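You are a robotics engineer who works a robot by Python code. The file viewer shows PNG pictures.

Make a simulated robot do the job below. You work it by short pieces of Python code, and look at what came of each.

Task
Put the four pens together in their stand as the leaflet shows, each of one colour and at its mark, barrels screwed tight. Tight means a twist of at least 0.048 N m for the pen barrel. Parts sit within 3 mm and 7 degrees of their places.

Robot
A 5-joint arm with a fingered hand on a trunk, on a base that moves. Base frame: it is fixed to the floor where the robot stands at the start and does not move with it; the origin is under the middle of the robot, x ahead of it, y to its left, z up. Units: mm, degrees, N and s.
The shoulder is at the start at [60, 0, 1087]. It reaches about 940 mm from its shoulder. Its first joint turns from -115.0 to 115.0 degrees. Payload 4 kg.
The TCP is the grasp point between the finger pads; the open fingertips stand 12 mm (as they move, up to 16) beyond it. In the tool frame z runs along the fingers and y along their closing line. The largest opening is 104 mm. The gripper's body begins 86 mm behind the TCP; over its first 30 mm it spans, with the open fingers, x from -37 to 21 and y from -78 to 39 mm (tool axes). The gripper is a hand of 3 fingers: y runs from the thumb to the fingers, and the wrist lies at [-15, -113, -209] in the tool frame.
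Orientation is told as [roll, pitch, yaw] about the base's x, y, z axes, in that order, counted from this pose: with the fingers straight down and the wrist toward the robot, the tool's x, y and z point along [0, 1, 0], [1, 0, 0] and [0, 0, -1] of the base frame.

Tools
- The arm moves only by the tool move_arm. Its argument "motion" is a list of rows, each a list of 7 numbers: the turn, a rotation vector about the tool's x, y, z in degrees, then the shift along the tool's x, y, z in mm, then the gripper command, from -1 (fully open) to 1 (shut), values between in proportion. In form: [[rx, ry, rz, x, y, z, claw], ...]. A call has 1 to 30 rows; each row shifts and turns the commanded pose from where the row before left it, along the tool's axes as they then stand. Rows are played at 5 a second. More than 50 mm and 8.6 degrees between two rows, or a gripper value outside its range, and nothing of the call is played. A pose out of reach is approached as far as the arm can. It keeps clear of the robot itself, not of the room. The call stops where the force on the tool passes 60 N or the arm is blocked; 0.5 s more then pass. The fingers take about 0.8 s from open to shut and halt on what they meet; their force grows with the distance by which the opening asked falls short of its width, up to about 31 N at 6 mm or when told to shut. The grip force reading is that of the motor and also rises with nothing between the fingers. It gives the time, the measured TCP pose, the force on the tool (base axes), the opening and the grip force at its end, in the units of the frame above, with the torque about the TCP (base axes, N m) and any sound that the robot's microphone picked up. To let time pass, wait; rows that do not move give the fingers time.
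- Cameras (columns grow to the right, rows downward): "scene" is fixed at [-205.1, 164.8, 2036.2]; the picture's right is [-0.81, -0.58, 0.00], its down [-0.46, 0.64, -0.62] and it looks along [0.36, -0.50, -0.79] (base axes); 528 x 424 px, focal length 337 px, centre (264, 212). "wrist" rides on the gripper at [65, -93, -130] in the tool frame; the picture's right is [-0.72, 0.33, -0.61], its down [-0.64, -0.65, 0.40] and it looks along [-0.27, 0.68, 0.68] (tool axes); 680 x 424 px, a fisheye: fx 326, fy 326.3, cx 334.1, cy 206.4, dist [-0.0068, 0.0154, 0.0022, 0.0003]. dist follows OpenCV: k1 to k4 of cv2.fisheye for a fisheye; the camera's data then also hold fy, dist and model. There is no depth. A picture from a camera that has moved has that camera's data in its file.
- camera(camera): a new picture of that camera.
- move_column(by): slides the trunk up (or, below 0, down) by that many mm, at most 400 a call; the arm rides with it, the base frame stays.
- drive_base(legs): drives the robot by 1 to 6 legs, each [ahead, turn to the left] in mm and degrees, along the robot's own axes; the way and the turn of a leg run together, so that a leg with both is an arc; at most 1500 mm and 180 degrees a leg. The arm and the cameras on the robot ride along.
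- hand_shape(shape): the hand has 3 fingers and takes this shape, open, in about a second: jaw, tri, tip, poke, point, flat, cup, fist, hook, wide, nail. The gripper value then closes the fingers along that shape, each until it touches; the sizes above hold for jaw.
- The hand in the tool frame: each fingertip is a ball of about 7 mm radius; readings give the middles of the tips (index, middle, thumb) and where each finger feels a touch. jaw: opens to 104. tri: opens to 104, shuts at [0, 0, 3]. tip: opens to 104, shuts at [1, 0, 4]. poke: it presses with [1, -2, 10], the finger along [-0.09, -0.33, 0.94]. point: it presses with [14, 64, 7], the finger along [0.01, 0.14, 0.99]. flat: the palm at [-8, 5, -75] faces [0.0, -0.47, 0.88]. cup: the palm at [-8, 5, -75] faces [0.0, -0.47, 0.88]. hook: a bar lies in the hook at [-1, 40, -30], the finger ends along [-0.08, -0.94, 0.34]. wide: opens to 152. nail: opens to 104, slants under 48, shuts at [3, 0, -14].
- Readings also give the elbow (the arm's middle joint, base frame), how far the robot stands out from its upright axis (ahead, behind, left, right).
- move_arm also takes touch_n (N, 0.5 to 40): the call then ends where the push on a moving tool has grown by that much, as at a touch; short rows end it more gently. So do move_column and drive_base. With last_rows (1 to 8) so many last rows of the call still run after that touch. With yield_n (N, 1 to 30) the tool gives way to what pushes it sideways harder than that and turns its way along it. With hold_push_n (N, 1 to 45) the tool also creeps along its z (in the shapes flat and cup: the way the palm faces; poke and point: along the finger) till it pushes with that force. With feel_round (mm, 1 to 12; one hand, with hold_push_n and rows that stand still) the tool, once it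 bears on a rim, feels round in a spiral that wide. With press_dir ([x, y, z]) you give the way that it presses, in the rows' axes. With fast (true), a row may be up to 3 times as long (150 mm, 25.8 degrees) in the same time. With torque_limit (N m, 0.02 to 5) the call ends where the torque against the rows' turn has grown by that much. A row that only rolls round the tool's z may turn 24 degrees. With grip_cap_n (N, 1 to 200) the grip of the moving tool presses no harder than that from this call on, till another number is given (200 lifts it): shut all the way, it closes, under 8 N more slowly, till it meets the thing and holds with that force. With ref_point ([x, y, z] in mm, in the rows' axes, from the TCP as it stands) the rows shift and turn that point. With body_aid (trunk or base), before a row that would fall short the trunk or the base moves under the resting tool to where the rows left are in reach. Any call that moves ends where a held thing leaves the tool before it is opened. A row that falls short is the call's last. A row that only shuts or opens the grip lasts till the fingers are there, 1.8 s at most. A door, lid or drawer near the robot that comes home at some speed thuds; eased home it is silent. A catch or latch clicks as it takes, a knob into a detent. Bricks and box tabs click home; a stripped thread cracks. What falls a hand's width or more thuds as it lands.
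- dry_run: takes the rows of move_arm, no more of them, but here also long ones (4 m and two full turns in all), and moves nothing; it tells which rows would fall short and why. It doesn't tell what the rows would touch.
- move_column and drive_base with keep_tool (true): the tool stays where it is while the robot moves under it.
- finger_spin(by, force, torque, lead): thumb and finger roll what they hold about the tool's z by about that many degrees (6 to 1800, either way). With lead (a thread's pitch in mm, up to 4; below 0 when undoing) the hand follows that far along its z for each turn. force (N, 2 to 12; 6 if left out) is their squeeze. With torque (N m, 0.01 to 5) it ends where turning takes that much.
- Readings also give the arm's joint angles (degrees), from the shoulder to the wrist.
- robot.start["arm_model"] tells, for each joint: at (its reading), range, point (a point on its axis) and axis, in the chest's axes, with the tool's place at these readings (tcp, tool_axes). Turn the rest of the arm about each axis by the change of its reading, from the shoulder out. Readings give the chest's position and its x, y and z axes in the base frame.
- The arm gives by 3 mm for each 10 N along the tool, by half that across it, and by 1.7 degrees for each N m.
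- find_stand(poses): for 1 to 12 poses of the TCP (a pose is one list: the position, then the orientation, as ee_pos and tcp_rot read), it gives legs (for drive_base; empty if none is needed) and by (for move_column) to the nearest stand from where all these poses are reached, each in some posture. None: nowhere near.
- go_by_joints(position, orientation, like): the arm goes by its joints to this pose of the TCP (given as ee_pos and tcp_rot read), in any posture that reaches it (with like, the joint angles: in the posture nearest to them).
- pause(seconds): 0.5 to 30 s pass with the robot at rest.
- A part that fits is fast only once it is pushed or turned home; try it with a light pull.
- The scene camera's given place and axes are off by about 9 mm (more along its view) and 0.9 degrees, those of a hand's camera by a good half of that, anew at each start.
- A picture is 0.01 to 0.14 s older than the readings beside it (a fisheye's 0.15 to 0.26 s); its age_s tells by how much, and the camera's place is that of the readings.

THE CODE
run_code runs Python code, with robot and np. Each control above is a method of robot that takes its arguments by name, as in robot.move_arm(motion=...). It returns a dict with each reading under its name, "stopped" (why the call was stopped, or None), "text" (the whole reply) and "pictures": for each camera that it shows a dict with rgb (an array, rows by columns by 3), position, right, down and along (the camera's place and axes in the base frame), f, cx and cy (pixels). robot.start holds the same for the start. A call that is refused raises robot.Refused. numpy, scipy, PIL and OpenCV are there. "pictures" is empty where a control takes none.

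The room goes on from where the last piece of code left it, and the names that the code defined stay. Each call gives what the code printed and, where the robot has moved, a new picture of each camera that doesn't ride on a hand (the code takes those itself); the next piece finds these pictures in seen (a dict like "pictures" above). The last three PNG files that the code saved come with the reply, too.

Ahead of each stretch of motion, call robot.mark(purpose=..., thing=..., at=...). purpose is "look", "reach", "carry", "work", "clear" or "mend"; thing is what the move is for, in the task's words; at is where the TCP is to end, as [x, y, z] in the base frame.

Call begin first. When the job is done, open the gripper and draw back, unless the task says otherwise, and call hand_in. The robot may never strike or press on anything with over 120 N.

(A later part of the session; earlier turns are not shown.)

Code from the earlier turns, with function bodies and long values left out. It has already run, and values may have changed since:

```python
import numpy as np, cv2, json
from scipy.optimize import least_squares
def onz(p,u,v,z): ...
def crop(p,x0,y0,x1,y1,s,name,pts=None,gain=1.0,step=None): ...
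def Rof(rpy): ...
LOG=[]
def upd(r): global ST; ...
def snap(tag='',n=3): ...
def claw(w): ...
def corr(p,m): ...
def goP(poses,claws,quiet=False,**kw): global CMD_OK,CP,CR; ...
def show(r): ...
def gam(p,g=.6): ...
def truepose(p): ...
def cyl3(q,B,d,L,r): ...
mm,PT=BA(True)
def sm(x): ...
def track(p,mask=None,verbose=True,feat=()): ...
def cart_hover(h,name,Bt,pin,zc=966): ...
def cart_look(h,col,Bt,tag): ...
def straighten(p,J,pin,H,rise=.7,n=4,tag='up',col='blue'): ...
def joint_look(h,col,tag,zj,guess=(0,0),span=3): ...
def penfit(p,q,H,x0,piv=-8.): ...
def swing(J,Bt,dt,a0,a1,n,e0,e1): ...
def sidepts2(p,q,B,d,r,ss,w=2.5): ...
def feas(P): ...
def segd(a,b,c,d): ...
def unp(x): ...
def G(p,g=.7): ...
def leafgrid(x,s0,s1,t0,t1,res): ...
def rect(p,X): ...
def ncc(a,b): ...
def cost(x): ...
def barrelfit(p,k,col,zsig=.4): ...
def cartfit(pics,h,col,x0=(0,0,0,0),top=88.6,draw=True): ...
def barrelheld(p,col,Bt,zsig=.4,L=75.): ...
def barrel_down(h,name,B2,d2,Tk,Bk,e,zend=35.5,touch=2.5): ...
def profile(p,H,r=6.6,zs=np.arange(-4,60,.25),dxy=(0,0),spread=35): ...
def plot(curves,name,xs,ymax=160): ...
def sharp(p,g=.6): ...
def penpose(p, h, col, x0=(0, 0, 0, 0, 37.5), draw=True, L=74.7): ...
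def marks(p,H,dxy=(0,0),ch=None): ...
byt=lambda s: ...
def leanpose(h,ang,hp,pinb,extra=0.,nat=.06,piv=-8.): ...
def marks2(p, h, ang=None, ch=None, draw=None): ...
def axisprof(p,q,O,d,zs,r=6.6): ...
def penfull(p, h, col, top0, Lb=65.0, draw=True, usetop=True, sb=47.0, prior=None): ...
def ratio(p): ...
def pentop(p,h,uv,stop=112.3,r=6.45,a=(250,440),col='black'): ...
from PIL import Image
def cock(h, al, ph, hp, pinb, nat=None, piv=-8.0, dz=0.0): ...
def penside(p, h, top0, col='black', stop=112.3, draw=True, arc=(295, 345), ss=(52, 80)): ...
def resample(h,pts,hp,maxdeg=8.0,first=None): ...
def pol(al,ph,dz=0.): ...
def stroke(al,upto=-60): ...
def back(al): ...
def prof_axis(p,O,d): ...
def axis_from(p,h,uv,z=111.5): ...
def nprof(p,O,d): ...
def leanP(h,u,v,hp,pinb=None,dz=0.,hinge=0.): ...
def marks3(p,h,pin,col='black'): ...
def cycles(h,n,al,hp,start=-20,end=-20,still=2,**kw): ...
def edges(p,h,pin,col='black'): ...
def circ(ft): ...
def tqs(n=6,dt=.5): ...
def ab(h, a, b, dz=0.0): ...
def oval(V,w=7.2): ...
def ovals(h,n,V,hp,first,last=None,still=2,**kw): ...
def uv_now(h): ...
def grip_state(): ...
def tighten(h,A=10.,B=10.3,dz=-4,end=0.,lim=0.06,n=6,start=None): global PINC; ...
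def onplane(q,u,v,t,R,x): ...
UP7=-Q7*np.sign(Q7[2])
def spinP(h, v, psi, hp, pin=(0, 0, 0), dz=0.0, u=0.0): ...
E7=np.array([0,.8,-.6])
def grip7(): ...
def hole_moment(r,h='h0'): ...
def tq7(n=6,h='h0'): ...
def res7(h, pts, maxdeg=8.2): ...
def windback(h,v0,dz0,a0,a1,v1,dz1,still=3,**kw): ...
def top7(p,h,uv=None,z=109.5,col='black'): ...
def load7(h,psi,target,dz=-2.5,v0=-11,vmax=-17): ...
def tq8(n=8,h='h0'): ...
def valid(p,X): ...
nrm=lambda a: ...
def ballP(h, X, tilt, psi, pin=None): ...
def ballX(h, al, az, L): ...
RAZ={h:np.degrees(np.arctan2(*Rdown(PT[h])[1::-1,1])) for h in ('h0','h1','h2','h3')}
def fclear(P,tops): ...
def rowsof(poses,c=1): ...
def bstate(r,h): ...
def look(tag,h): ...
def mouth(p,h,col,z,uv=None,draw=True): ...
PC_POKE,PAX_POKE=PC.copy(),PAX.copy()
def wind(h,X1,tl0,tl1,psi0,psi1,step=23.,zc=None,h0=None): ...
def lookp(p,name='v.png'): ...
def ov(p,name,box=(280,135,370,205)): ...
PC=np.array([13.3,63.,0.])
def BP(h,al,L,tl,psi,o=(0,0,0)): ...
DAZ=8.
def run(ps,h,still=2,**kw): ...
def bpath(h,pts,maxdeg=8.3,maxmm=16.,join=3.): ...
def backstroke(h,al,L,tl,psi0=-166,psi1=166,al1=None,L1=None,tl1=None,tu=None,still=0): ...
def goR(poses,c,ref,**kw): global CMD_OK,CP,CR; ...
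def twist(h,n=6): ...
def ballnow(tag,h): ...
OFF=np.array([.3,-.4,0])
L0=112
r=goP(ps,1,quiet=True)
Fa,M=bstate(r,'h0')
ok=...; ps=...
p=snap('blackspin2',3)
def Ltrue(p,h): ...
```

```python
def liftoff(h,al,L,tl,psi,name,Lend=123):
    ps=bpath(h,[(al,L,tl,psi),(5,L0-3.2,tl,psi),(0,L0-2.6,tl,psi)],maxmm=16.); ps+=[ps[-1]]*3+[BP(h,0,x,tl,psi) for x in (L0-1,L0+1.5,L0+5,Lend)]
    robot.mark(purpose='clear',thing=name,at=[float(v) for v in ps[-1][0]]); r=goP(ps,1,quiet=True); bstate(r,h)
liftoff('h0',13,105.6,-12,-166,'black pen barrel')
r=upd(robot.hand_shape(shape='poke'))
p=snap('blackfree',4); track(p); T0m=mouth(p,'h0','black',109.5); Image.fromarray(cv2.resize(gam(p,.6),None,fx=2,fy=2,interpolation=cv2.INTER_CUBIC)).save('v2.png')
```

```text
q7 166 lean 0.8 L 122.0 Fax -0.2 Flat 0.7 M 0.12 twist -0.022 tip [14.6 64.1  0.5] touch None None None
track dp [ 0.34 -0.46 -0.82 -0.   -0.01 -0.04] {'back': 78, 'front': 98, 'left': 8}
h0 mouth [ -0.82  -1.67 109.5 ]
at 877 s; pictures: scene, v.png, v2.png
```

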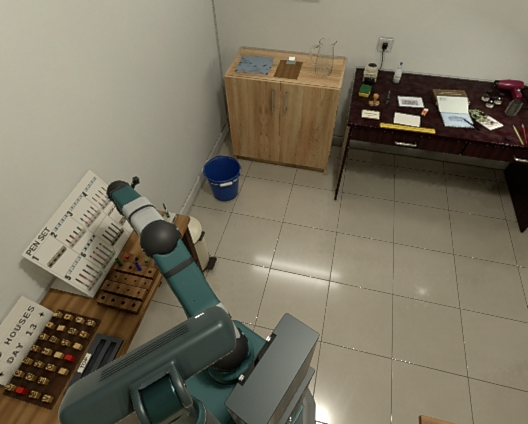

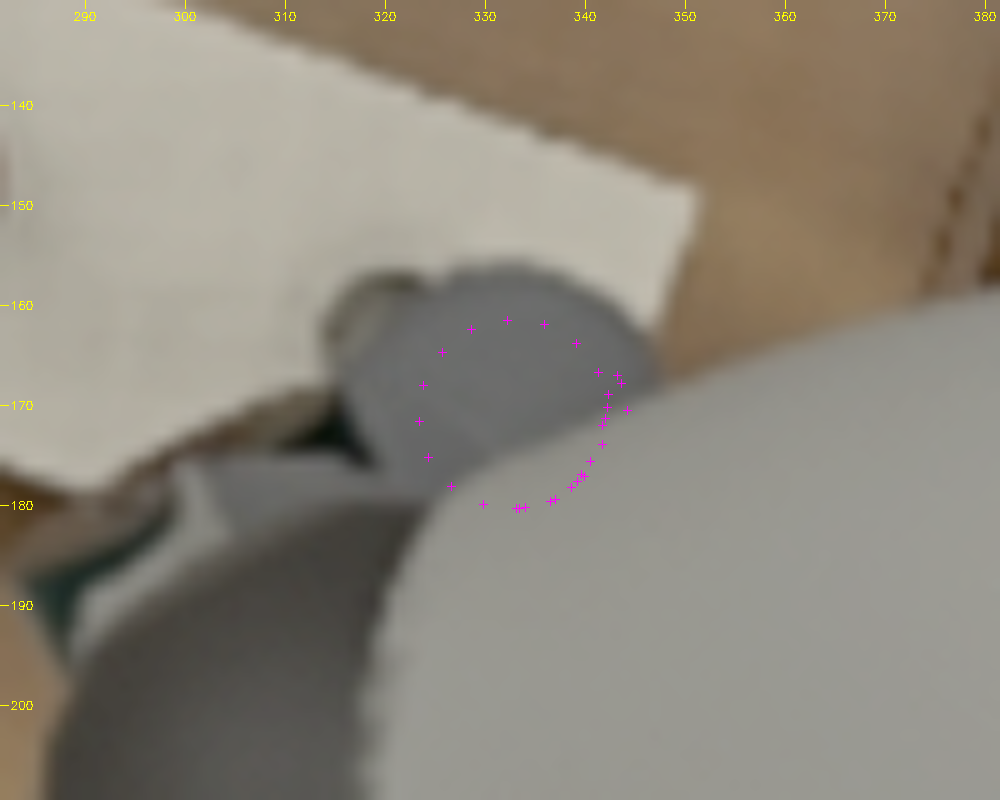

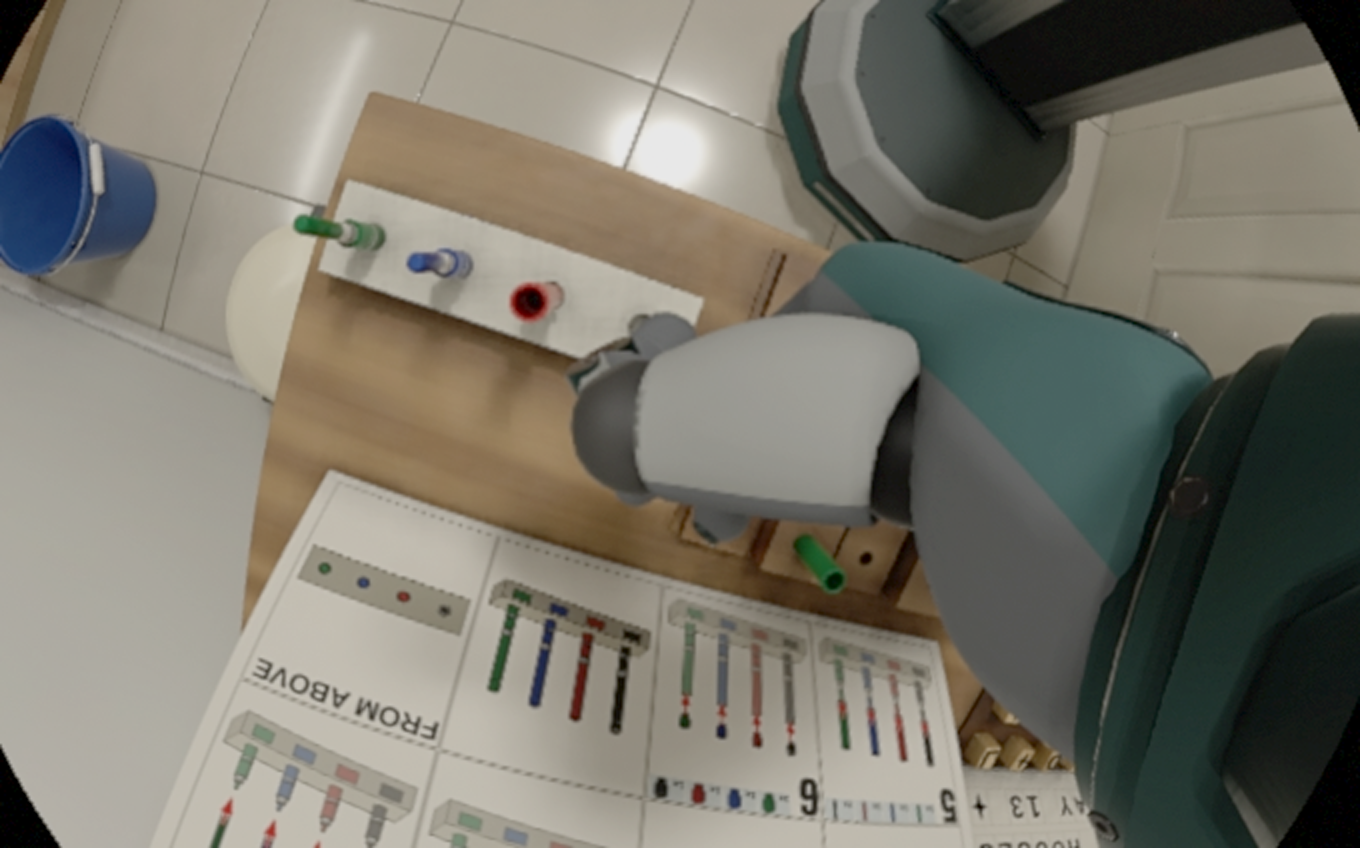

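```python
PC_POINT=PC.copy(); BP_POINT=BP
PC=np.array([2.2,0.,2.9]); PAX=PAX_POKE
def BP_POKE(h,al,L,tl,psi,o=(0,0,0)): return ballP(h,ballX(h,al,RAZ[h]+180+DAZ,L)+OFF+np.array(o,float),tl,psi)
BP=BP_POKE; OFF=np.array([0,-.8,0])
ps=wind('h0',PT['h0']+[0,-.8,125],-12,-10,-166,35); ps+=[ps[-1]]*3
robot.mark(purpose='reach',thing='black pen barrel',at=[float(v) for v in ps[-1][0]])
r=goP(ps,1,fast=True,quiet=True); bstate(r,'h0'); p,e=ballnow('blackhover2','h0')
q=corr(p,mm); crop(gam(p,.6),240,215,340,300,10,'v.png',pts=np.vstack([cyl3(q,PT['h0']+[0,0,109.5],np.array([0,0,1.]),0,6.55),cyl3(q,PT['h0']+[0,0,14.7],np.array([0,0,1.]),0,7)]))
```

```text
q7 -35 lean 0.3 L 127.9 Fax 0.2 Flat 0.2 M 0.01 twist 0.019 tip [ 2.1 -0.8  1.8] touch None None None
track dp [-0.82  0.1  -0.84  0.    0.01 -0.03] {'back': 29, 'front': 33, 'left': 23}
ball true [ -0.29  -0.64 125.  ] finger [2.1, -0.8, 1.8] cmd [  0.   -0.8 125. ]
at 880 s; pictures: scene, v.png
```

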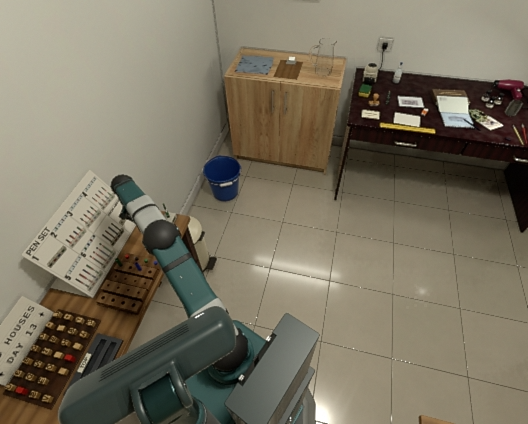

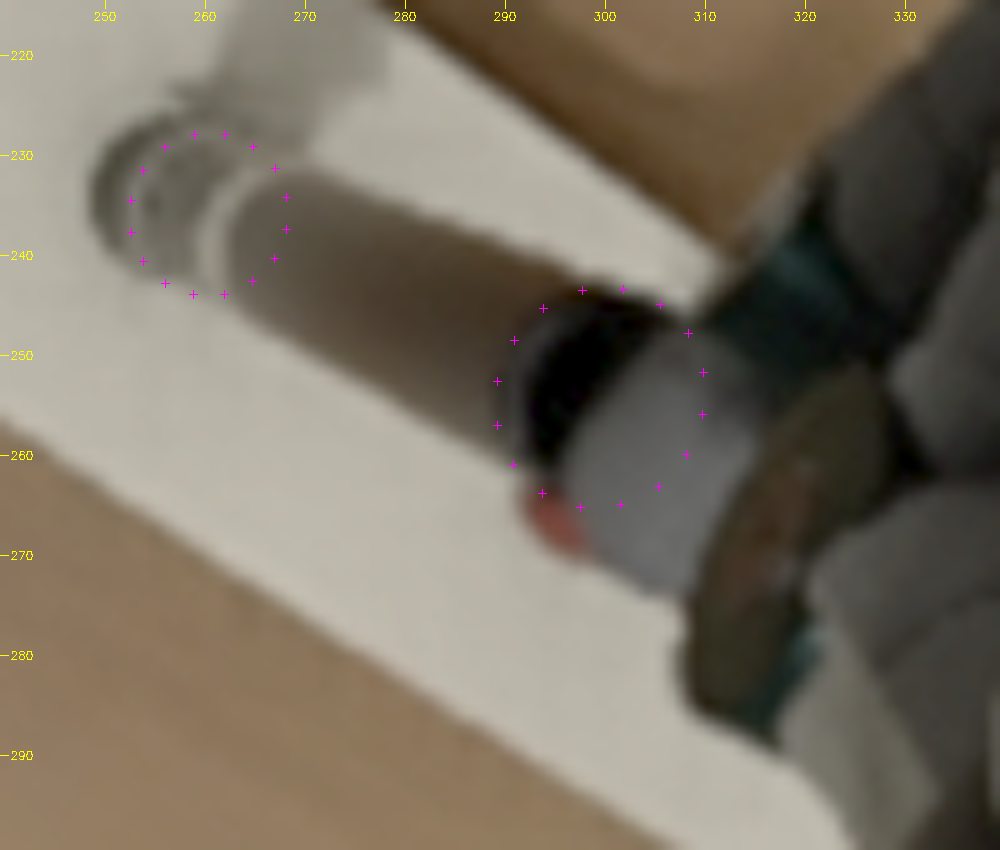

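```python
OFF=np.array([1.1,0.,0]); DAZ=0.
ps=[BP('h0',al,L,-10,35) for al,L in ((0,120),(0,115.5),(0,112),(0,109),(2,107.3),(6,106.6),(9.5,106.5),(11,106.5))]; ps+=[ps[-1]]*4
robot.mark(purpose='work',thing='black pen barrel',at=[float(v) for v in ps[-1][0]])
r=goP(ps,1,quiet=True); bstate(r,'h0'); p=snap('blackpoke',3); crop(gam(p,.6),240,205,340,290,10,'v.png')
```

```text
q7 -35 lean 8.5 L 116.6 Fax 14.8 Flat 5.9 M 0.70 twist 0.009 tip [ 3.4 -0.7  0.6] touch [1.1, 0.5, 7.1] None None
at 883 s; pictures: scene, v.png
```

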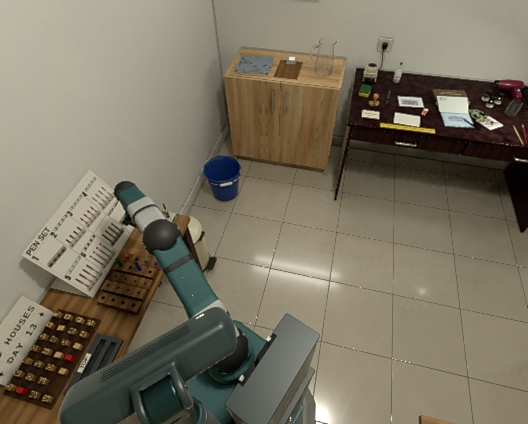

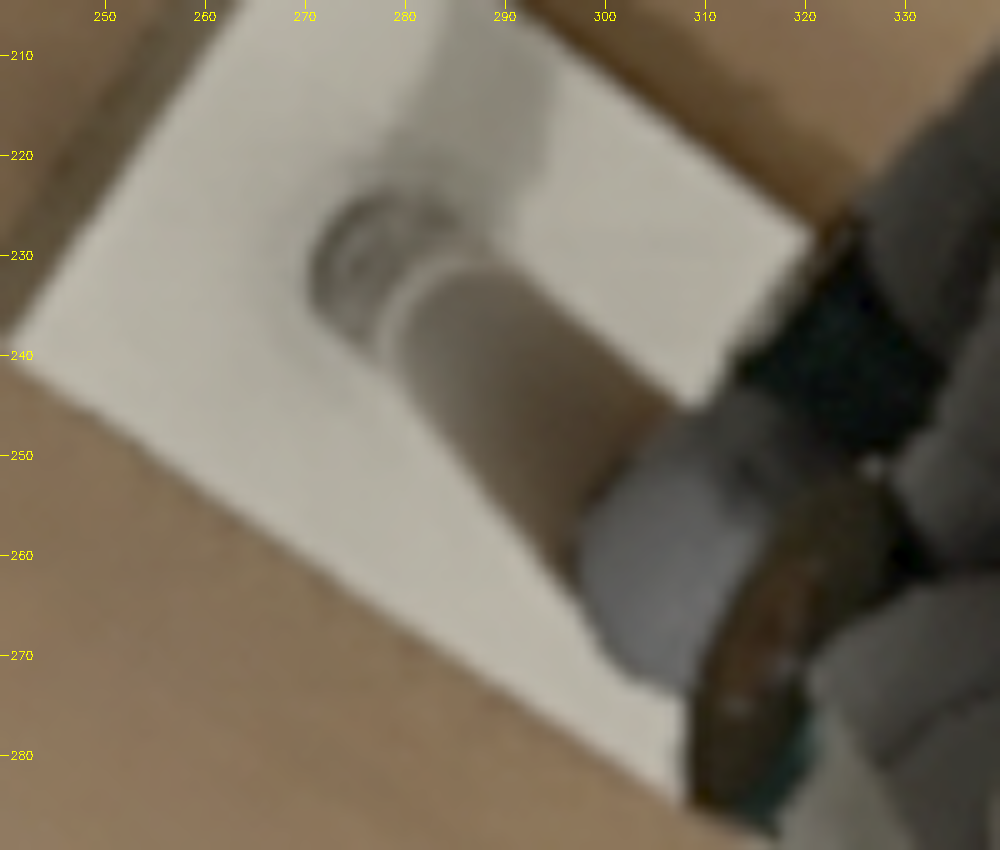

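```python
psi=35
for lim in (.09,.07,.055,.04,.03):
    ps=[BP('h0',11.3,106.3,-10,psi-d) for d in (2,5,8,11,13)]
    r=goP(ps,1,quiet=True,torque_limit=lim); print('limit',lim,'T',r['torque']); Fa,M=bstate(r,'h0'); psi-=13
    if r['stopped'] or Fa<6 or r.get('heard'): break
twist('h0',4); p=snap('blackpoke2',3); crop(gam(p,.6),240,205,340,290,10,'v.png')
```

```text
limit 0.09 T [-0.02, 0.04, 0.05]
  q7 -22 lean 9.9 L 115.6 Fax 8.3 Flat 8.5 M 1.01 twist 0.065 tip [ 3.1 -5.4 -0.2] touch [-1.2, -4.9, 6.6] None None
limit 0.07 T [0.01, 0.02, 0.0]
  q7 -9 lean 9.6 L 116.2 Fax 8.3 Flat 8.5 M 1.01 twist 0.021 tip [ 3.1 -5.4 -0.2] touch [0.0, -4.2, 7.8] None None
limit 0.055 T [0.02, 0.03, -0.02]
  q7 4 lean 9.8 L 117.2 Fax 7.0 Flat 8.0 M 0.97 twist 0.013 tip [ 4.  -6.9 -0.4] touch [1.7, -5.8, 6.6] None None
limit 0.04 T [0.1, 0.03, -0.06]
  q7 17 lean 9.6 L 116.7 Fax 6.3 Flat 7.1 M 0.90 twist -0.040 tip [ 3.6 -6.6 -0.8] touch [2.4, -6.9, 6.6] None None
limit 0.03 T [0.08, 0.02, -0.05]
  q7 30 lean 10.0 L 116.7 Fax 5.7 Flat 8.0 M 1.00 twist -0.022 tip [ 3.6 -6.6 -0.8] touch [2.0, -7.1, 7.3] None None
twist [ 0.06  0.01 -0.02  0.01] mean 0.014 Fax 5.8 Flat 7.7 Traw -0.025 rxF -0.039
at 892 s; pictures: scene, v.png
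```

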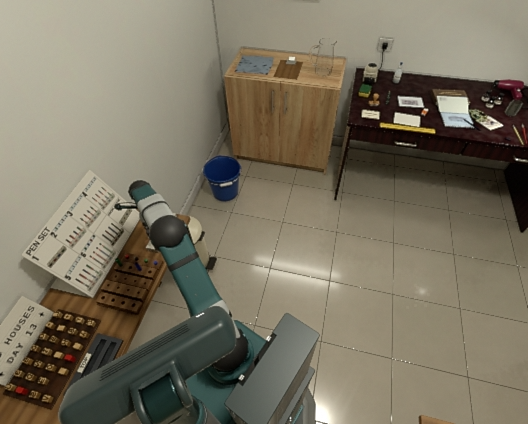

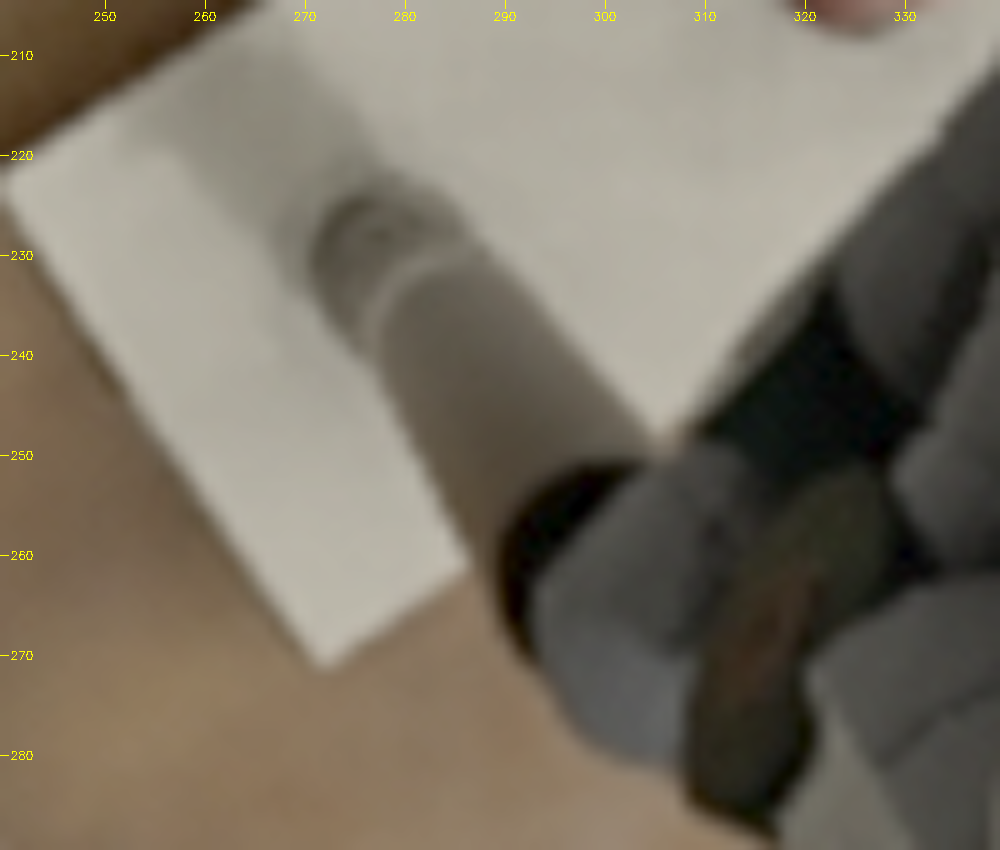

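```python
robot.mark(purpose='mend',thing='black pen barrel',at=[657.,-200.,995.])
ps=[BP('h0',al,L,-10,-30,o) for al,L,o in ((8,106.5,(0,0,0)),(4,107.5,(.5,0,0)),(0,109,(1,0,0)),(0,110.5,(1,0,0)),(0,113,(0,0,0)),(0,117,(0,0,0)),(0,123,(0,0,0)))]
ps+=[BP('h0',0,L,tl,psi) for L,tl,psi in ((134,-9,-23),(147,-8,-15),(158,-7,-7),(165,-6,0))]
r=goP(ps,1,quiet=True); bstate(r,'h0')
r=upd(robot.hand_shape(shape='tri')); show(r)
p=snap('tri_over',4); track(p); T0m=mouth(p,'h0','black',109.5)
```

```text
q7 -0 lean 1.0 L 165.8 Fax 0.5 Flat 0.8 M 0.13 twist 0.019 tip [1.5 0.2 3.3] touch None None None
    fingertips: [[6.2, 55.5, 3.6], [-9.3, 51.3, 4.8], [-0.1, -55.5, 3.3]]
track dp [-1.18  0.32 -1.12  0.01  0.02 -0.02] {'back': 42, 'front': 23, 'left': 23}
h0 mouth [  0.05  -0.51 109.5 ]
at 896 s; pictures: scene, v.png
```

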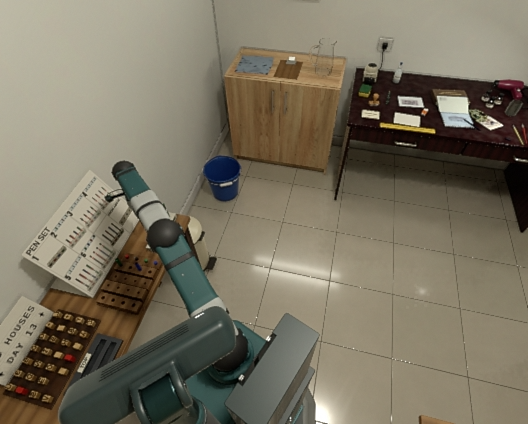

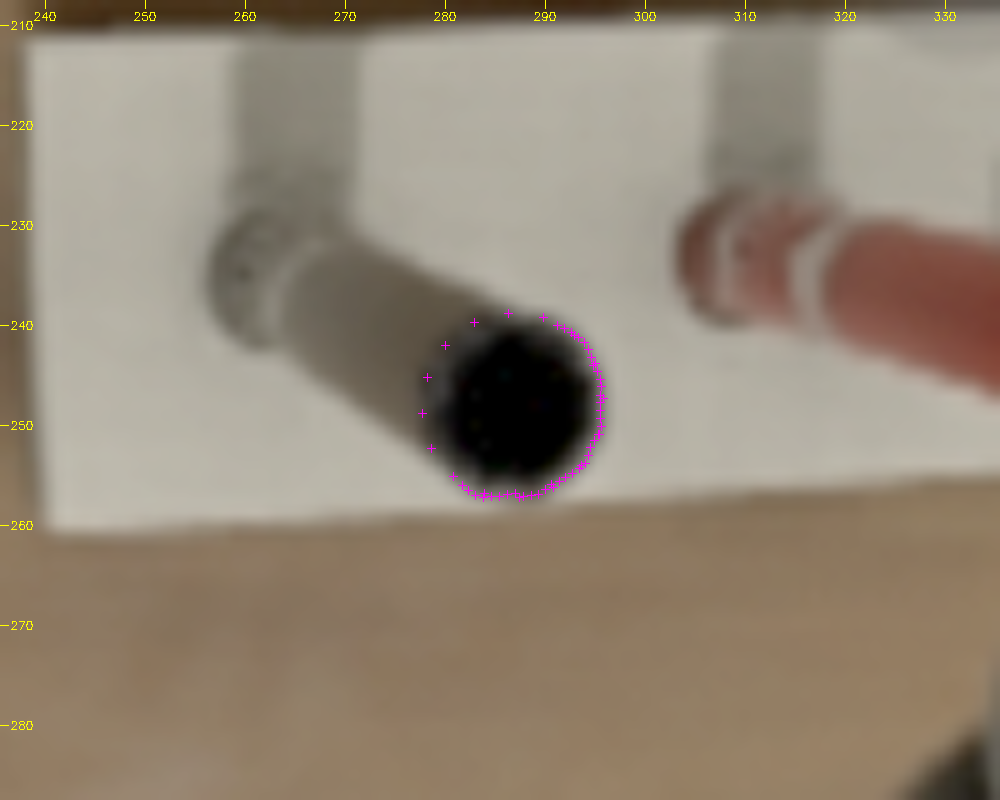

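```python
HP7=97.3; PIN7=-1.*E7; H=PT['h0']; n=9; ps=[]
for i in range(1,n+1):
    s=i/n; z=166+(HP7-166)*sm(np.clip((s-.1)/.9,0,1)); k=min(1,i/8)
    ps.append(spinP('h0',-0.,62*k,z,PIN7) if k>=.6 else ballP('h0',H+[0,0,z],-6*(1-k/.6),62*k,PIN7))
print(np.round([np.linalg.norm(x[:3]) for x in rowsof(ps)],1),[round(float(P[0][2]-H[2])) for P in ps])
robot.mark(purpose='reach',thing='black pen barrel',at=[float(v) for v in ps[-1][0]])
r=goP(ps+[ps[-1]]*2,[claw(26)]*(n+1)+[1],grip_cap_n=11); grip7(); p=snap('tri_grip',4); track(p); crop(gam(p,.6),255,195,395,315,8,'v.png')
```

```text
[8.5 8.3 8.3 8.3 8.3 8.2 8.2 8.1 0. ] [166, 163, 155, 144, 131, 119, 108, 100, 97]
t 898.8 pos [657.6, -200.5, 925.3] rot [0.1, 37.0, 45.8] F [-0.1, -0.2, 0.7] T [0.06, -0.09, 0.02] w 15.3 ff 7.8 stop None
  centre [-1.15 -2.02] r 13.6 angles [ 44. 122. -82.] w [-10.4 -12.8   8.4] ff 7.8 touch [[5.1, 8.6, 6.4], [-4.3, 12.5, 11.0], [0.5, -14.2, -5.5]]
track dp [-1.1  -0.27 -0.61  0.01  0.01 -0.06] {'back': 23, 'front': 72, 'left': 23}
at 899 s; pictures: scene, v.png
```

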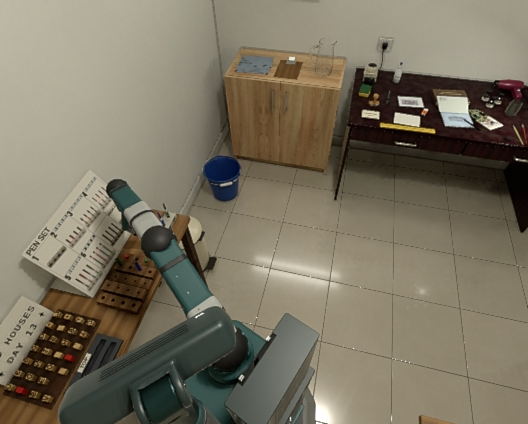

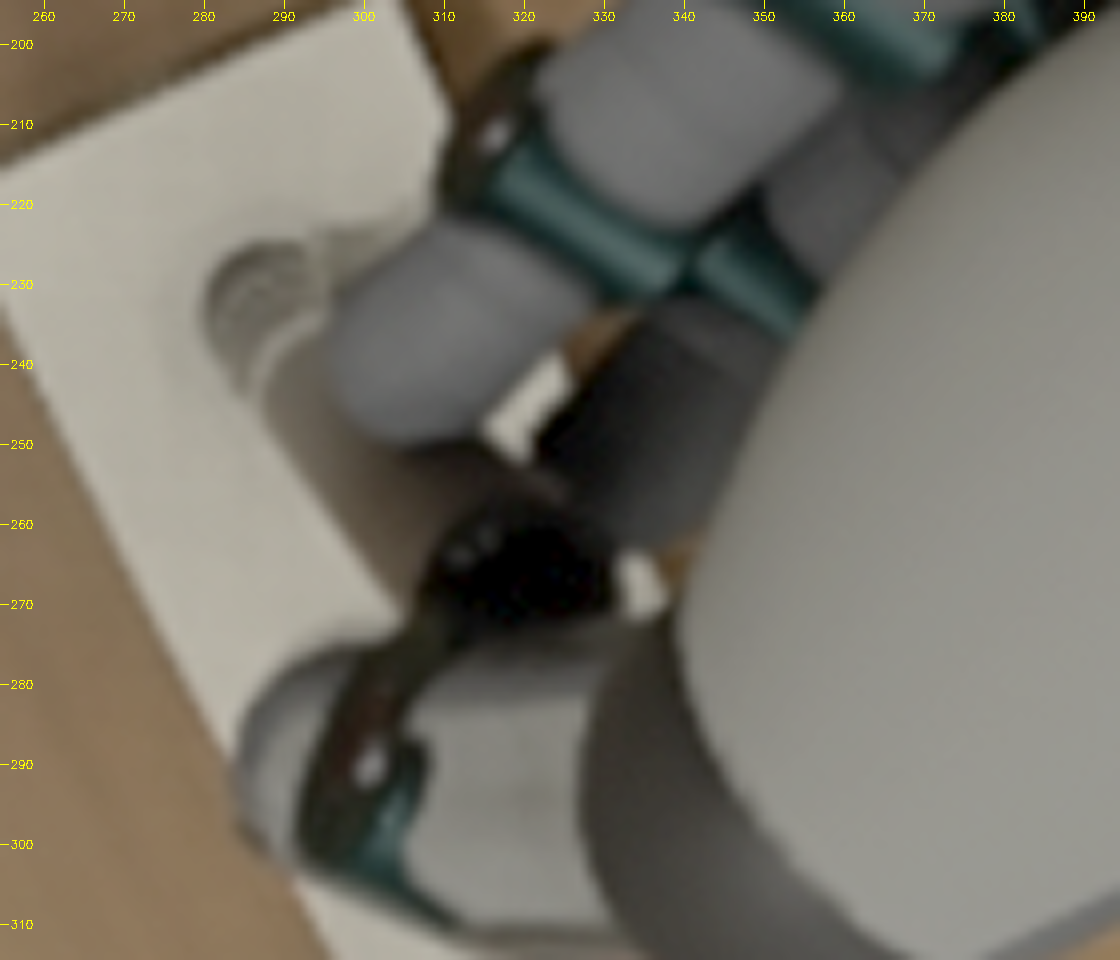

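```python
robot.mark(purpose='work',thing='black pen barrel',at=[float(v) for v in spinP('h0',-11,20,HP7,PIN7,dz=-3)[0]])
ps=res7('h0',[(0,62,0),(-2,62,-3),(-10,62,-3.5)]); r=goP(ps+[ps[-1]]*3,1,quiet=True)
def st7(r,h='h0'):
    F=np.array(r.get('mean force',r['contact_force'])); t=np.array(r['ee_pos']); v=t-PT[h]+[0,0,8]; d=v/np.linalg.norm(v); ax=Rof(r['tcp_rot'])@UP7
    print('q7 %.0f lean %.1f Fax %.1f Flat %.1f M %.2f Traw %.3f'%(r['joint angles'][6],np.degrees(np.arccos(d[2])),F@d,np.linalg.norm(F-(F@d)*d),hole_moment(r,h),np.array(r['torque'])@ax),r['stopped'],r.get('heard')); grip7(); return hole_moment(r,h)
M=st7(r)
```

```text
q7 -62 lean 9.6 Fax 4.9 Flat 3.7 M 0.17 Traw 0.011 None None
  centre [-1.06 -0.07] r 12.0 angles [ 36. 130. -87.] w [ -9.2 -10.5   7.1] ff 10.7 touch [[6.4, 8.8, 6.5], [-4.5, 11.9, 11.4], [-0.4, -14.3, -7.9]]
at 900 s; pictures: scene
```

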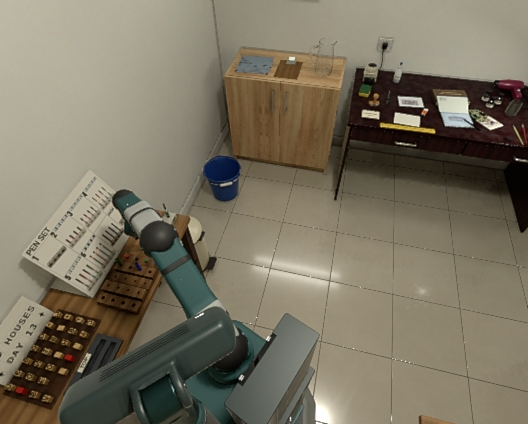

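```python
v=-10
while M<.62 and v>-19:
    v=max(-19,v-np.clip((.75-M)/.15,1,3.5)); r=goP([spinP('h0',v,62,HP7,PIN7,dz=-4)]*4,1,quiet=True); print('v',v); M=st7(r)
    if r['stopped']: break
p=snap('tri_lean',3); crop(gam(p,.6),255,195,395,315,8,'v.png')
```

```text
v -13.5
q7 -62 lean 11.0 Fax 5.7 Flat 11.0 M 0.88 Traw 0.056 None None
  centre [-2.23  0.89] r 12.3 angles [ 26. 130. -81.] w [ -9.  -11.8   5.2] ff 11.1 touch [[4.6, 8.1, 6.3], [-6.6, 12.1, 10.7], [-0.1, -13.4, -8.8]]
at 901 s; pictures: scene, v.png
```

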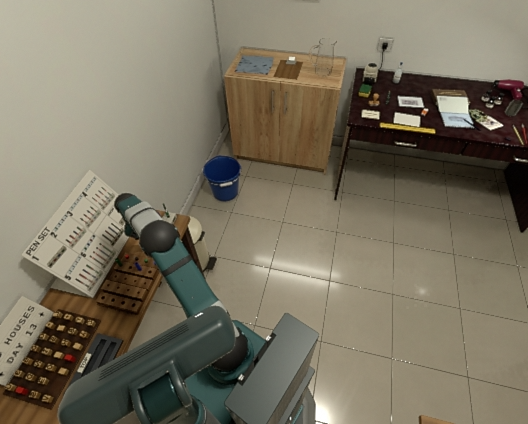

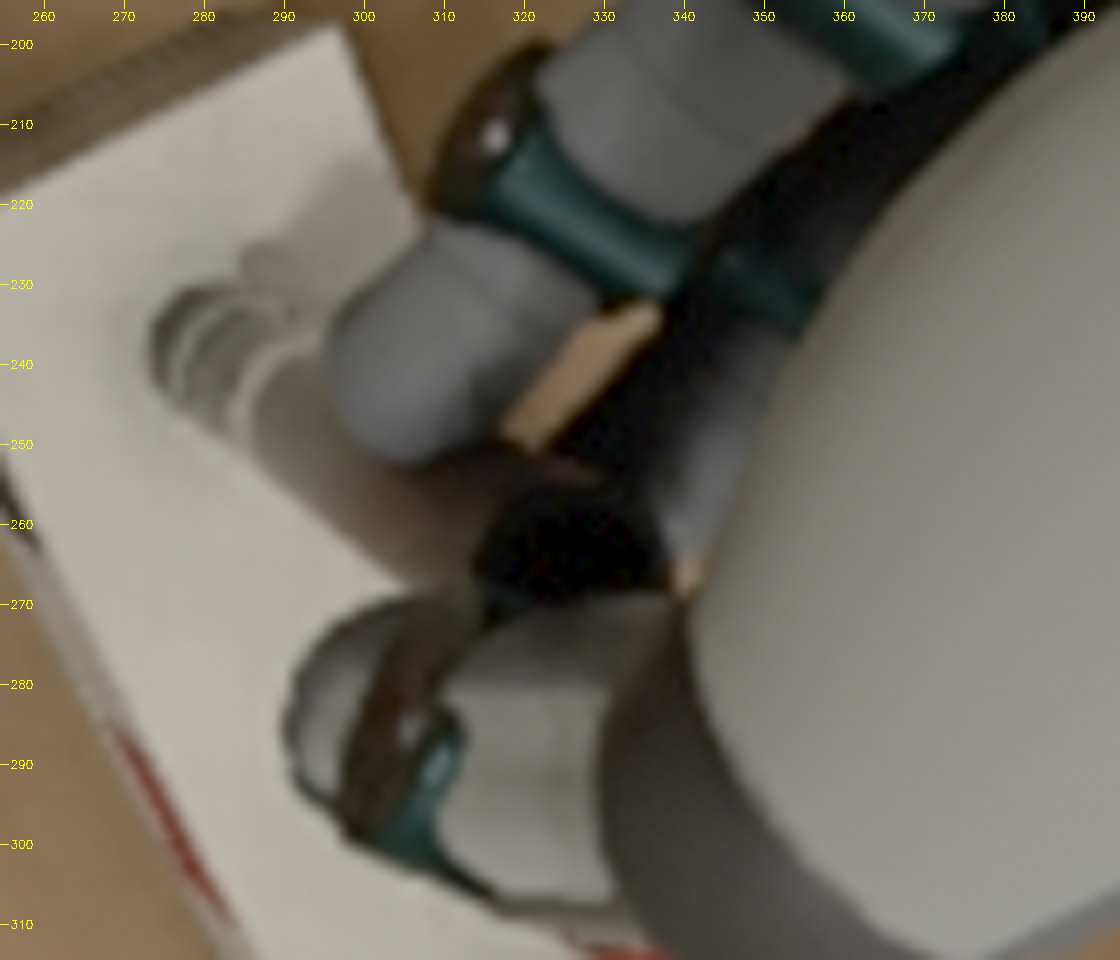

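```python
def raw7(n=4):
    T=[]
    for i in range(n):
        r=upd(robot.pause(seconds=.5)); T.append(np.array(r['torque'])@(Rof(r['tcp_rot'])@UP7))
    print('  raw',np.round(T,3),'mean %.3f'%np.mean(T)); return np.mean(T)
raw7(4); psi=62
for lim in (.1,.075,.055,.04):
    ps=[spinP('h0',v,psi-d,HP7,PIN7,dz=-4) for d in (2,5,8,11)]
    r=goP(ps,1,quiet=True,torque_limit=lim); print('limit',lim); M=st7(r); psi-=11
    if r['stopped'] or r.get('heard') or r['finger_force']<7 or np.linalg.norm(np.subtract(*r['fingertips'][:2]))>22.5: break
raw7(4); p=snap('tri_turn',3); crop(gam(p,.6),255,195,395,315,8,'v.png')
```

```text
raw [0.   0.01 0.04 0.  ] mean 0.013
limit 0.1
q7 -51 lean 10.7 Fax 5.9 Flat 11.3 M 0.93 Traw 0.044 None None
  centre [-2.34  0.4 ] r 12.6 angles [ 28. 128. -89.] w [ -9.  -11.8   5.9] ff 10.6 touch [[5.3, 8.7, 5.9], [-5.2, 13.0, 11.1], [-1.7, -12.4, -8.8]]
limit 0.075
q7 -40 lean 10.1 Fax 4.6 Flat 13.0 M 1.02 Traw 0.074 None None
  centre [-2.72  1.49] r 12.5 angles [ 23. 127. -89.] w [ -9.  -12.4   5.9] ff 11.2 touch [[4.8, 9.5, 5.9], [-4.6, 14.0, 10.0], [-0.4, -11.7, -9.2]]
limit 0.055
q7 -29 lean 10.6 Fax 4.2 Flat 12.1 M 0.86 Traw 0.044 None None
  centre [-1.79  0.89] r 11.9 angles [ 27. 126. -93.] w [ -9.  -12.4   5.9] ff 11.0 touch [[5.0, 9.5, 7.0], [-5.4, 14.0, 11.2], [0.1, -11.0, -7.4]]
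limit 0.04
q7 -18 lean 9.5 Fax 6.5 Flat 9.3 M 0.61 Traw 0.055 None None
  centre [-1.66  1.36] r 11.6 angles [ 29. 127. -87.] w [ -8.5 -12.4   4.9] ff 10.9 touch [[4.9, 9.9, 6.5], [-5.3, 13.9, 10.8], [0.1, -11.4, -8.0]]
  raw [0.03 0.05 0.02 0.05] mean 0.037
at 910 s; pictures: scene, v.png
```

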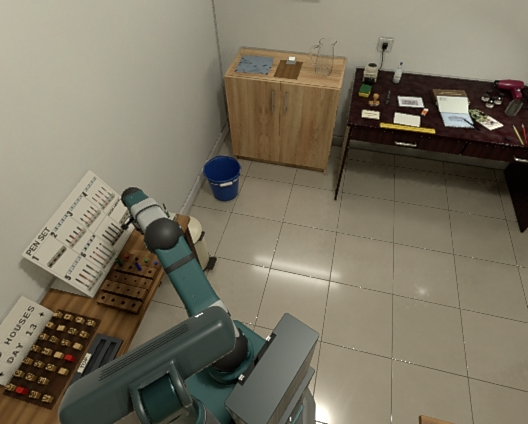

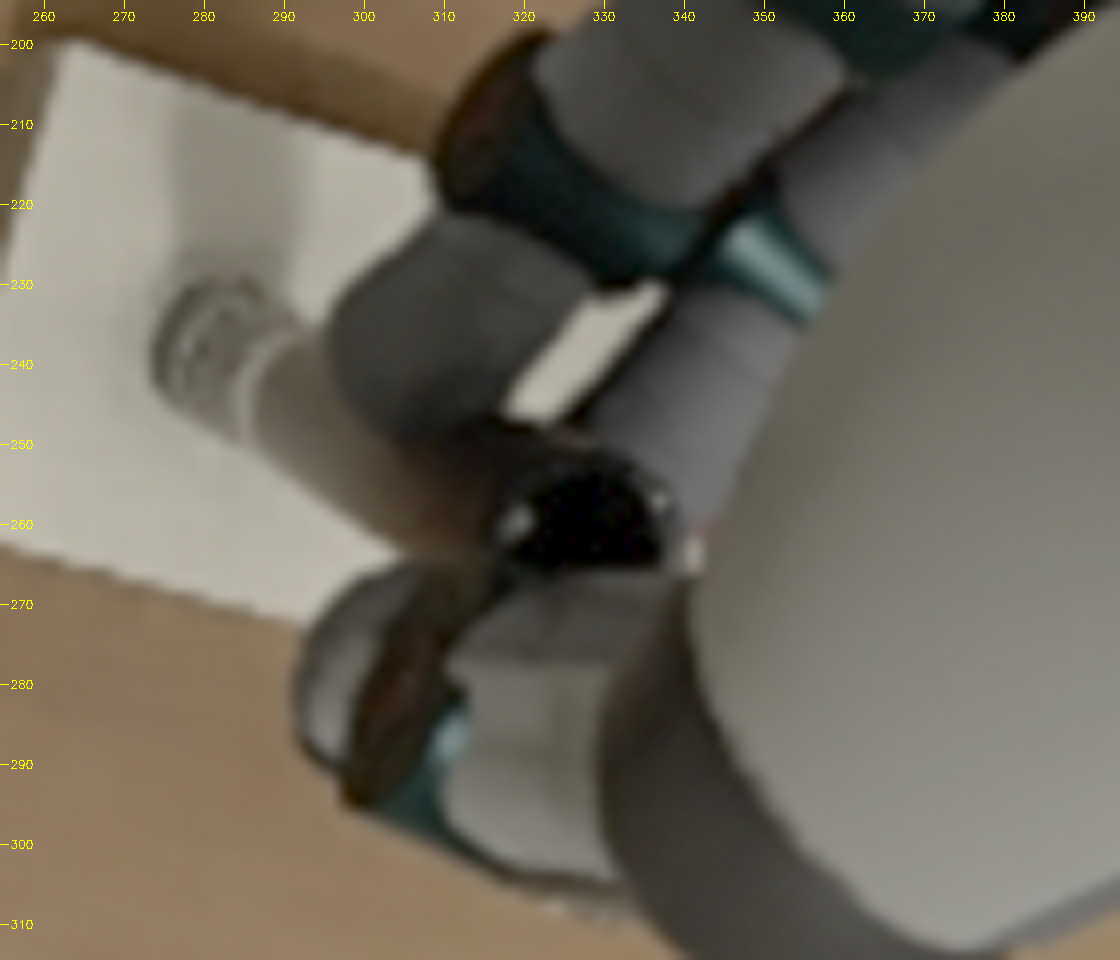

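```python
free=[s for i,s in enumerate(LOG) if np.linalg.norm(s['contact_force'])<1.2 and s['finger_force']<.5 and 'touch:' not in s['text']]
Tt=np.array([Rof(s['tcp_rot']).T@np.array(s['torque']) for s in free]); print(len(free),'free torque tool mean',Tt.mean(0).round(4),'sd',Tt.std(0).round(3),'base',np.mean([s['torque'] for s in free],0).round(4))
def axis7(p,h,uv,name='v.png',col='black'):
    track(p,verbose=False); q=corr(p,mm); H=PT[h]; O=H+[0,0,-8]; z=108.5
    T=onz(q,*uv,H[2]+z); d=(T-O)/np.linalg.norm(T-O); t,R=truepose(p); X=R.T@(T-t); dt=R.T@d; X0=X-dt*(X@UP7)/(dt@UP7)
    print(p['tag'],'top',T-H,'lean %.1f'%np.degrees(np.arccos(d[2])),'axis at TCP level x %.1f e %.1f'%(X0[0],X0@E7))
    crop(gam(p,.6),265,215,355,290,12,name,pts=np.vstack([cyl3(q,T,d,0,6.55),cyl3(q,O+22.7*d,d,0,7),cyl3(q,O+52.3*d,d,0,6.55)])); return X0,dt
A1=axis7(byt('tri_lean'),'h0',(325.5,264.5),'v.png'); A2=axis7(byt('tri_turn'),'h0',(327.5,260.5),'v2.png')
```

```text
59 free torque tool mean [ 0.  0. -0.] sd [0.02 0.02 0.02] base [-0.  0.  0.]
tri_lean top [-20.27  13.25 108.5 ] lean 11.7 axis at TCP level x 1.2 e 0.9
tri_turn top [-16.41   8.38 108.5 ] lean 9.0 axis at TCP level x 0.3 e 2.9
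at 910 s; pictures: v.png, v2.png
```

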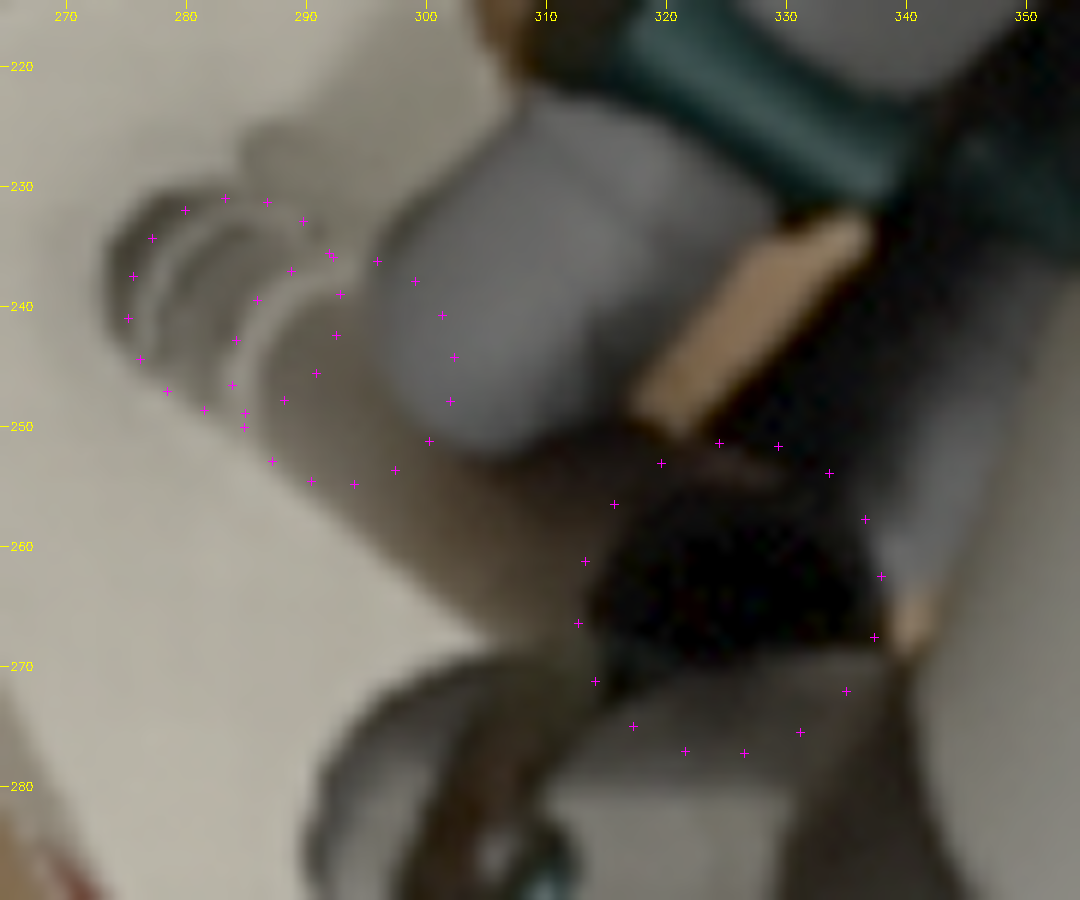

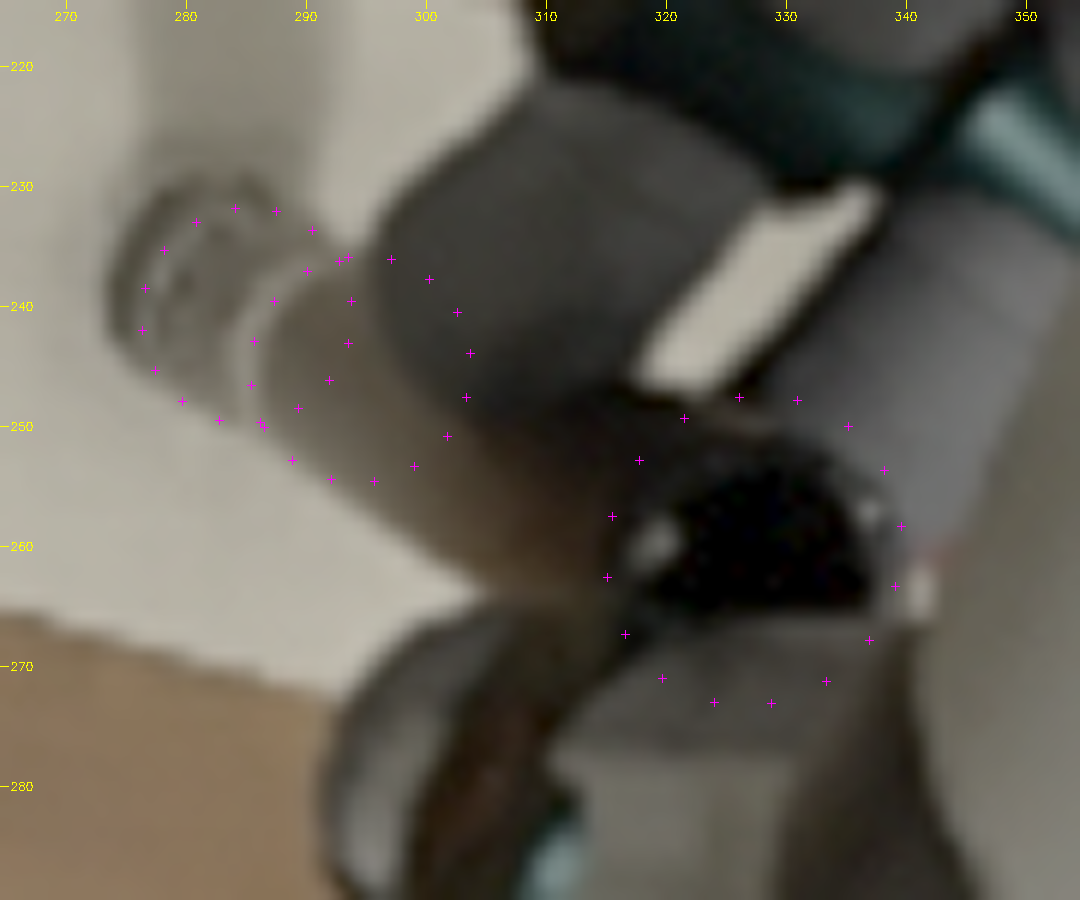

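```python
def tw7(s,h='h0'):
    R=Rof(s['tcp_rot']); t=np.array(s['ee_pos'])+[-1,0,-.7]; tc=np.array(s['touch'],float); O=PT[h]+[0,0,-8]; Xs=t+tc@R.T
    def res(x):
        d=np.r_[x,1.]; d/=np.linalg.norm(d); v=Xs-O; return np.linalg.norm(v-np.outer(v@d,d),axis=1)-5.7
    d0=(t-O)/(t-O)[2]; f=least_squares(res,d0[:2]); d=np.r_[f.x,1.]; d/=np.linalg.norm(d); c=O+d*((t-O)@d)
    F=np.array(s['mean force'] if 'mean force' in s['text'] else s['contact_force']); T=np.array(s['torque'])-np.cross((c-t)/1000,F); M=T+np.cross((c-O)/1000,F); x=R.T@(c-t)
    return T@d,np.linalg.norm(M-(M@d)*d),x[0],x[1]/.8 if False else x@E7,np.abs(f.fun).max()
for i,s in enumerate(LOG):
    if s['time']>898 and 'touch:' in s['text']: print(i,s['time'],s['joint angles'][6],np.round(tw7(s),3))
print('earlier')
for i,s in enumerate(LOG):
    if 630<s['time']<694 and 'touch:' in s['text'] and all(a is not None for a in s['touch']): print(i,s['time'],s['joint angles'][6],np.round(tw7(s),3))
```

```text
545 898.8 -62.1 [ 0.02  0.05  0.42 -1.38  0.71]
546 900.5 -61.8 [ 0.01  0.17  1.1  -0.69  1.16]
547 901.4 -62.0 [ 0.05  0.88 -1.48  0.06  1.36]
548 901.9 -62.0 [ 0.01  1.12 -0.7   0.65  0.69]
549 902.4 -62.0 [ 0.01  1.11 -1.18 -0.01  1.03]
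550 902.9 -62.0 [ 0.05  1.16 -0.18  0.7   1.53]
551 903.4 -62.0 [-0.    1.12 -1.11  0.19  1.13]
552 904.6 -50.9 [ 0.05  0.93 -0.64  0.77  0.86]
553 905.8 -40.1 [ 0.08  1.02 -0.77  1.45  0.98]
554 906.9 -29.1 [ 0.05  0.86 -0.82  1.14  1.05]
555 908.2 -18.1 [ 0.05  0.61 -0.58  1.22  1.32]
556 908.7 -18.1 [ 0.03  0.79 -0.52  1.06  0.94]
557 909.2 -18.1 [0.05 0.77 0.05 1.02 1.04]
558 909.7 -18.1 [ 0.02  0.74 -0.39  2.03  1.06]
559 910.2 -18.1 [ 0.06  0.77 -0.53  1.34  1.24]
earlier
345 631.3 -59.9 [-0.04  0.24  0.8  -1.33  0.99]
346 632.2 -60.0 [-0.01  0.33  0.47 -1.62  0.85]
347 637.0 49.6 [ 0.01  0.18  0.74 -1.6   0.95]
348 637.5 49.8 [-0.04  0.18  0.62 -1.93  0.55]
349 638.0 49.8 [-0.    0.15  0.34 -1.82  0.67]
350 638.6 49.8 [ 0.01  0.19  0.84 -2.02  1.13]
351 639.1 49.8 [ 0.03  0.15  0.58 -1.66  0.6 ]
352 639.6 49.8 [-0.03  0.15  1.34 -1.63  0.95]
353 640.1 49.8 [-0.01  0.11  0.41 -1.7   0.11]
354 644.1 -48.0 [ 0.04  0.44  0.61 -0.38  0.79]
355 645.0 -48.2 [-0.04  0.54  1.43 -0.86  1.08]
356 647.9 10.1 [-0.03  0.04  1.15  1.56  0.26]
357 648.4 10.1 [0.01 0.09 1.29 1.56 0.85]
358 648.9 10.1 [-0.01  0.13  0.59  2.17  0.22]
359 649.4 10.1 [0.01 0.08 0.88 1.49 0.81]
360 649.9 10.1 [0.04 0.13 1.06 1.58 1.03]
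361 650.4 10.1 [0.03 0.15 1.39 2.03 0.11]
362 650.9 10.1 [0.02 0.15 1.13 0.44 0.19]
363 651.4 10.1 [0.06 0.17 1.12 1.15 0.62]
364 651.9 10.1 [0.03 0.13 0.91 1.7  0.65]
365 652.8 10.0 [-0.01  0.23  1.35  1.47  0.95]
366 655.8 61.5 [-0.    0.32  1.16  1.56  0.89]
367 656.3 61.5 [0.04 0.4  1.57 1.3  0.79]
368 656.8 61.5 [0.02 0.42 1.56 0.7  0.5 ]
369 657.3 61.5 [0.03 0.33 1.74 0.87 1.09]
370 657.9 61.5 [0.04 0.38 0.93 1.67 0.58]
371 658.4 61.5 [0.04 0.34 1.61 0.55 0.94]
372 658.9 61.5 [0.   0.34 1.08 1.06 0.98]
373 659.4 61.5 [0.01 0.37 1.93 1.57 0.65]
374 659.9 61.5 [-0.    0.28  1.22  1.01  0.87]
375 660.9 61.8 [0.02 0.1  1.3  1.42 0.56]
377 666.8 -54.8 [-0.03  0.16 -0.63 -0.76  0.71]
378 668.0 -55.0 [ 0.    0.18 -1.87 -0.27  0.47]
379 668.7 -55.0 [-0.03  0.32 -1.19 -0.57  1.3 ]
380 669.4 -55.0 [-0.04  0.48 -0.82  0.39  0.75]
381 670.1 -55.0 [-0.04  0.57 -1.05  0.11  0.41]
393 681.9 -37.8 [0.01 0.14 1.07 0.86 0.59]
394 683.3 -38.0 [ 0.04  0.37  1.24 -0.38  0.43]
395 684.2 -38.1 [0.01 0.45 1.24 1.01 0.66]
396 684.9 -37.6 [0.03 0.56 1.72 0.96 1.55]
397 686.0 -37.7 [-0.02  1.04  0.42  2.95  1.14]
398 689.3 34.9 [0.01 0.86 2.56 8.69 1.6 ]
399 689.8 34.9 [0.04 0.91 2.   8.88 0.98]
400 690.3 34.9 [0.01 0.96 2.51 8.54 1.35]
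401 690.8 34.9 [0.03 0.9  2.19 8.7  0.62]
402 691.3 34.9 [0.01 0.91 1.76 8.38 0.73]
403 691.9 34.9 [0.06 0.9  1.83 8.43 1.13]
404 692.4 34.9 [0.03 0.87 1.91 9.13 1.14]
405 692.9 34.9 [0.09 0.87 2.2  8.54 1.43]
406 693.4 34.9 [0.01 0.86 2.21 8.47 1.38]
at 910 s; pictures: none, as the robot has not moved
```

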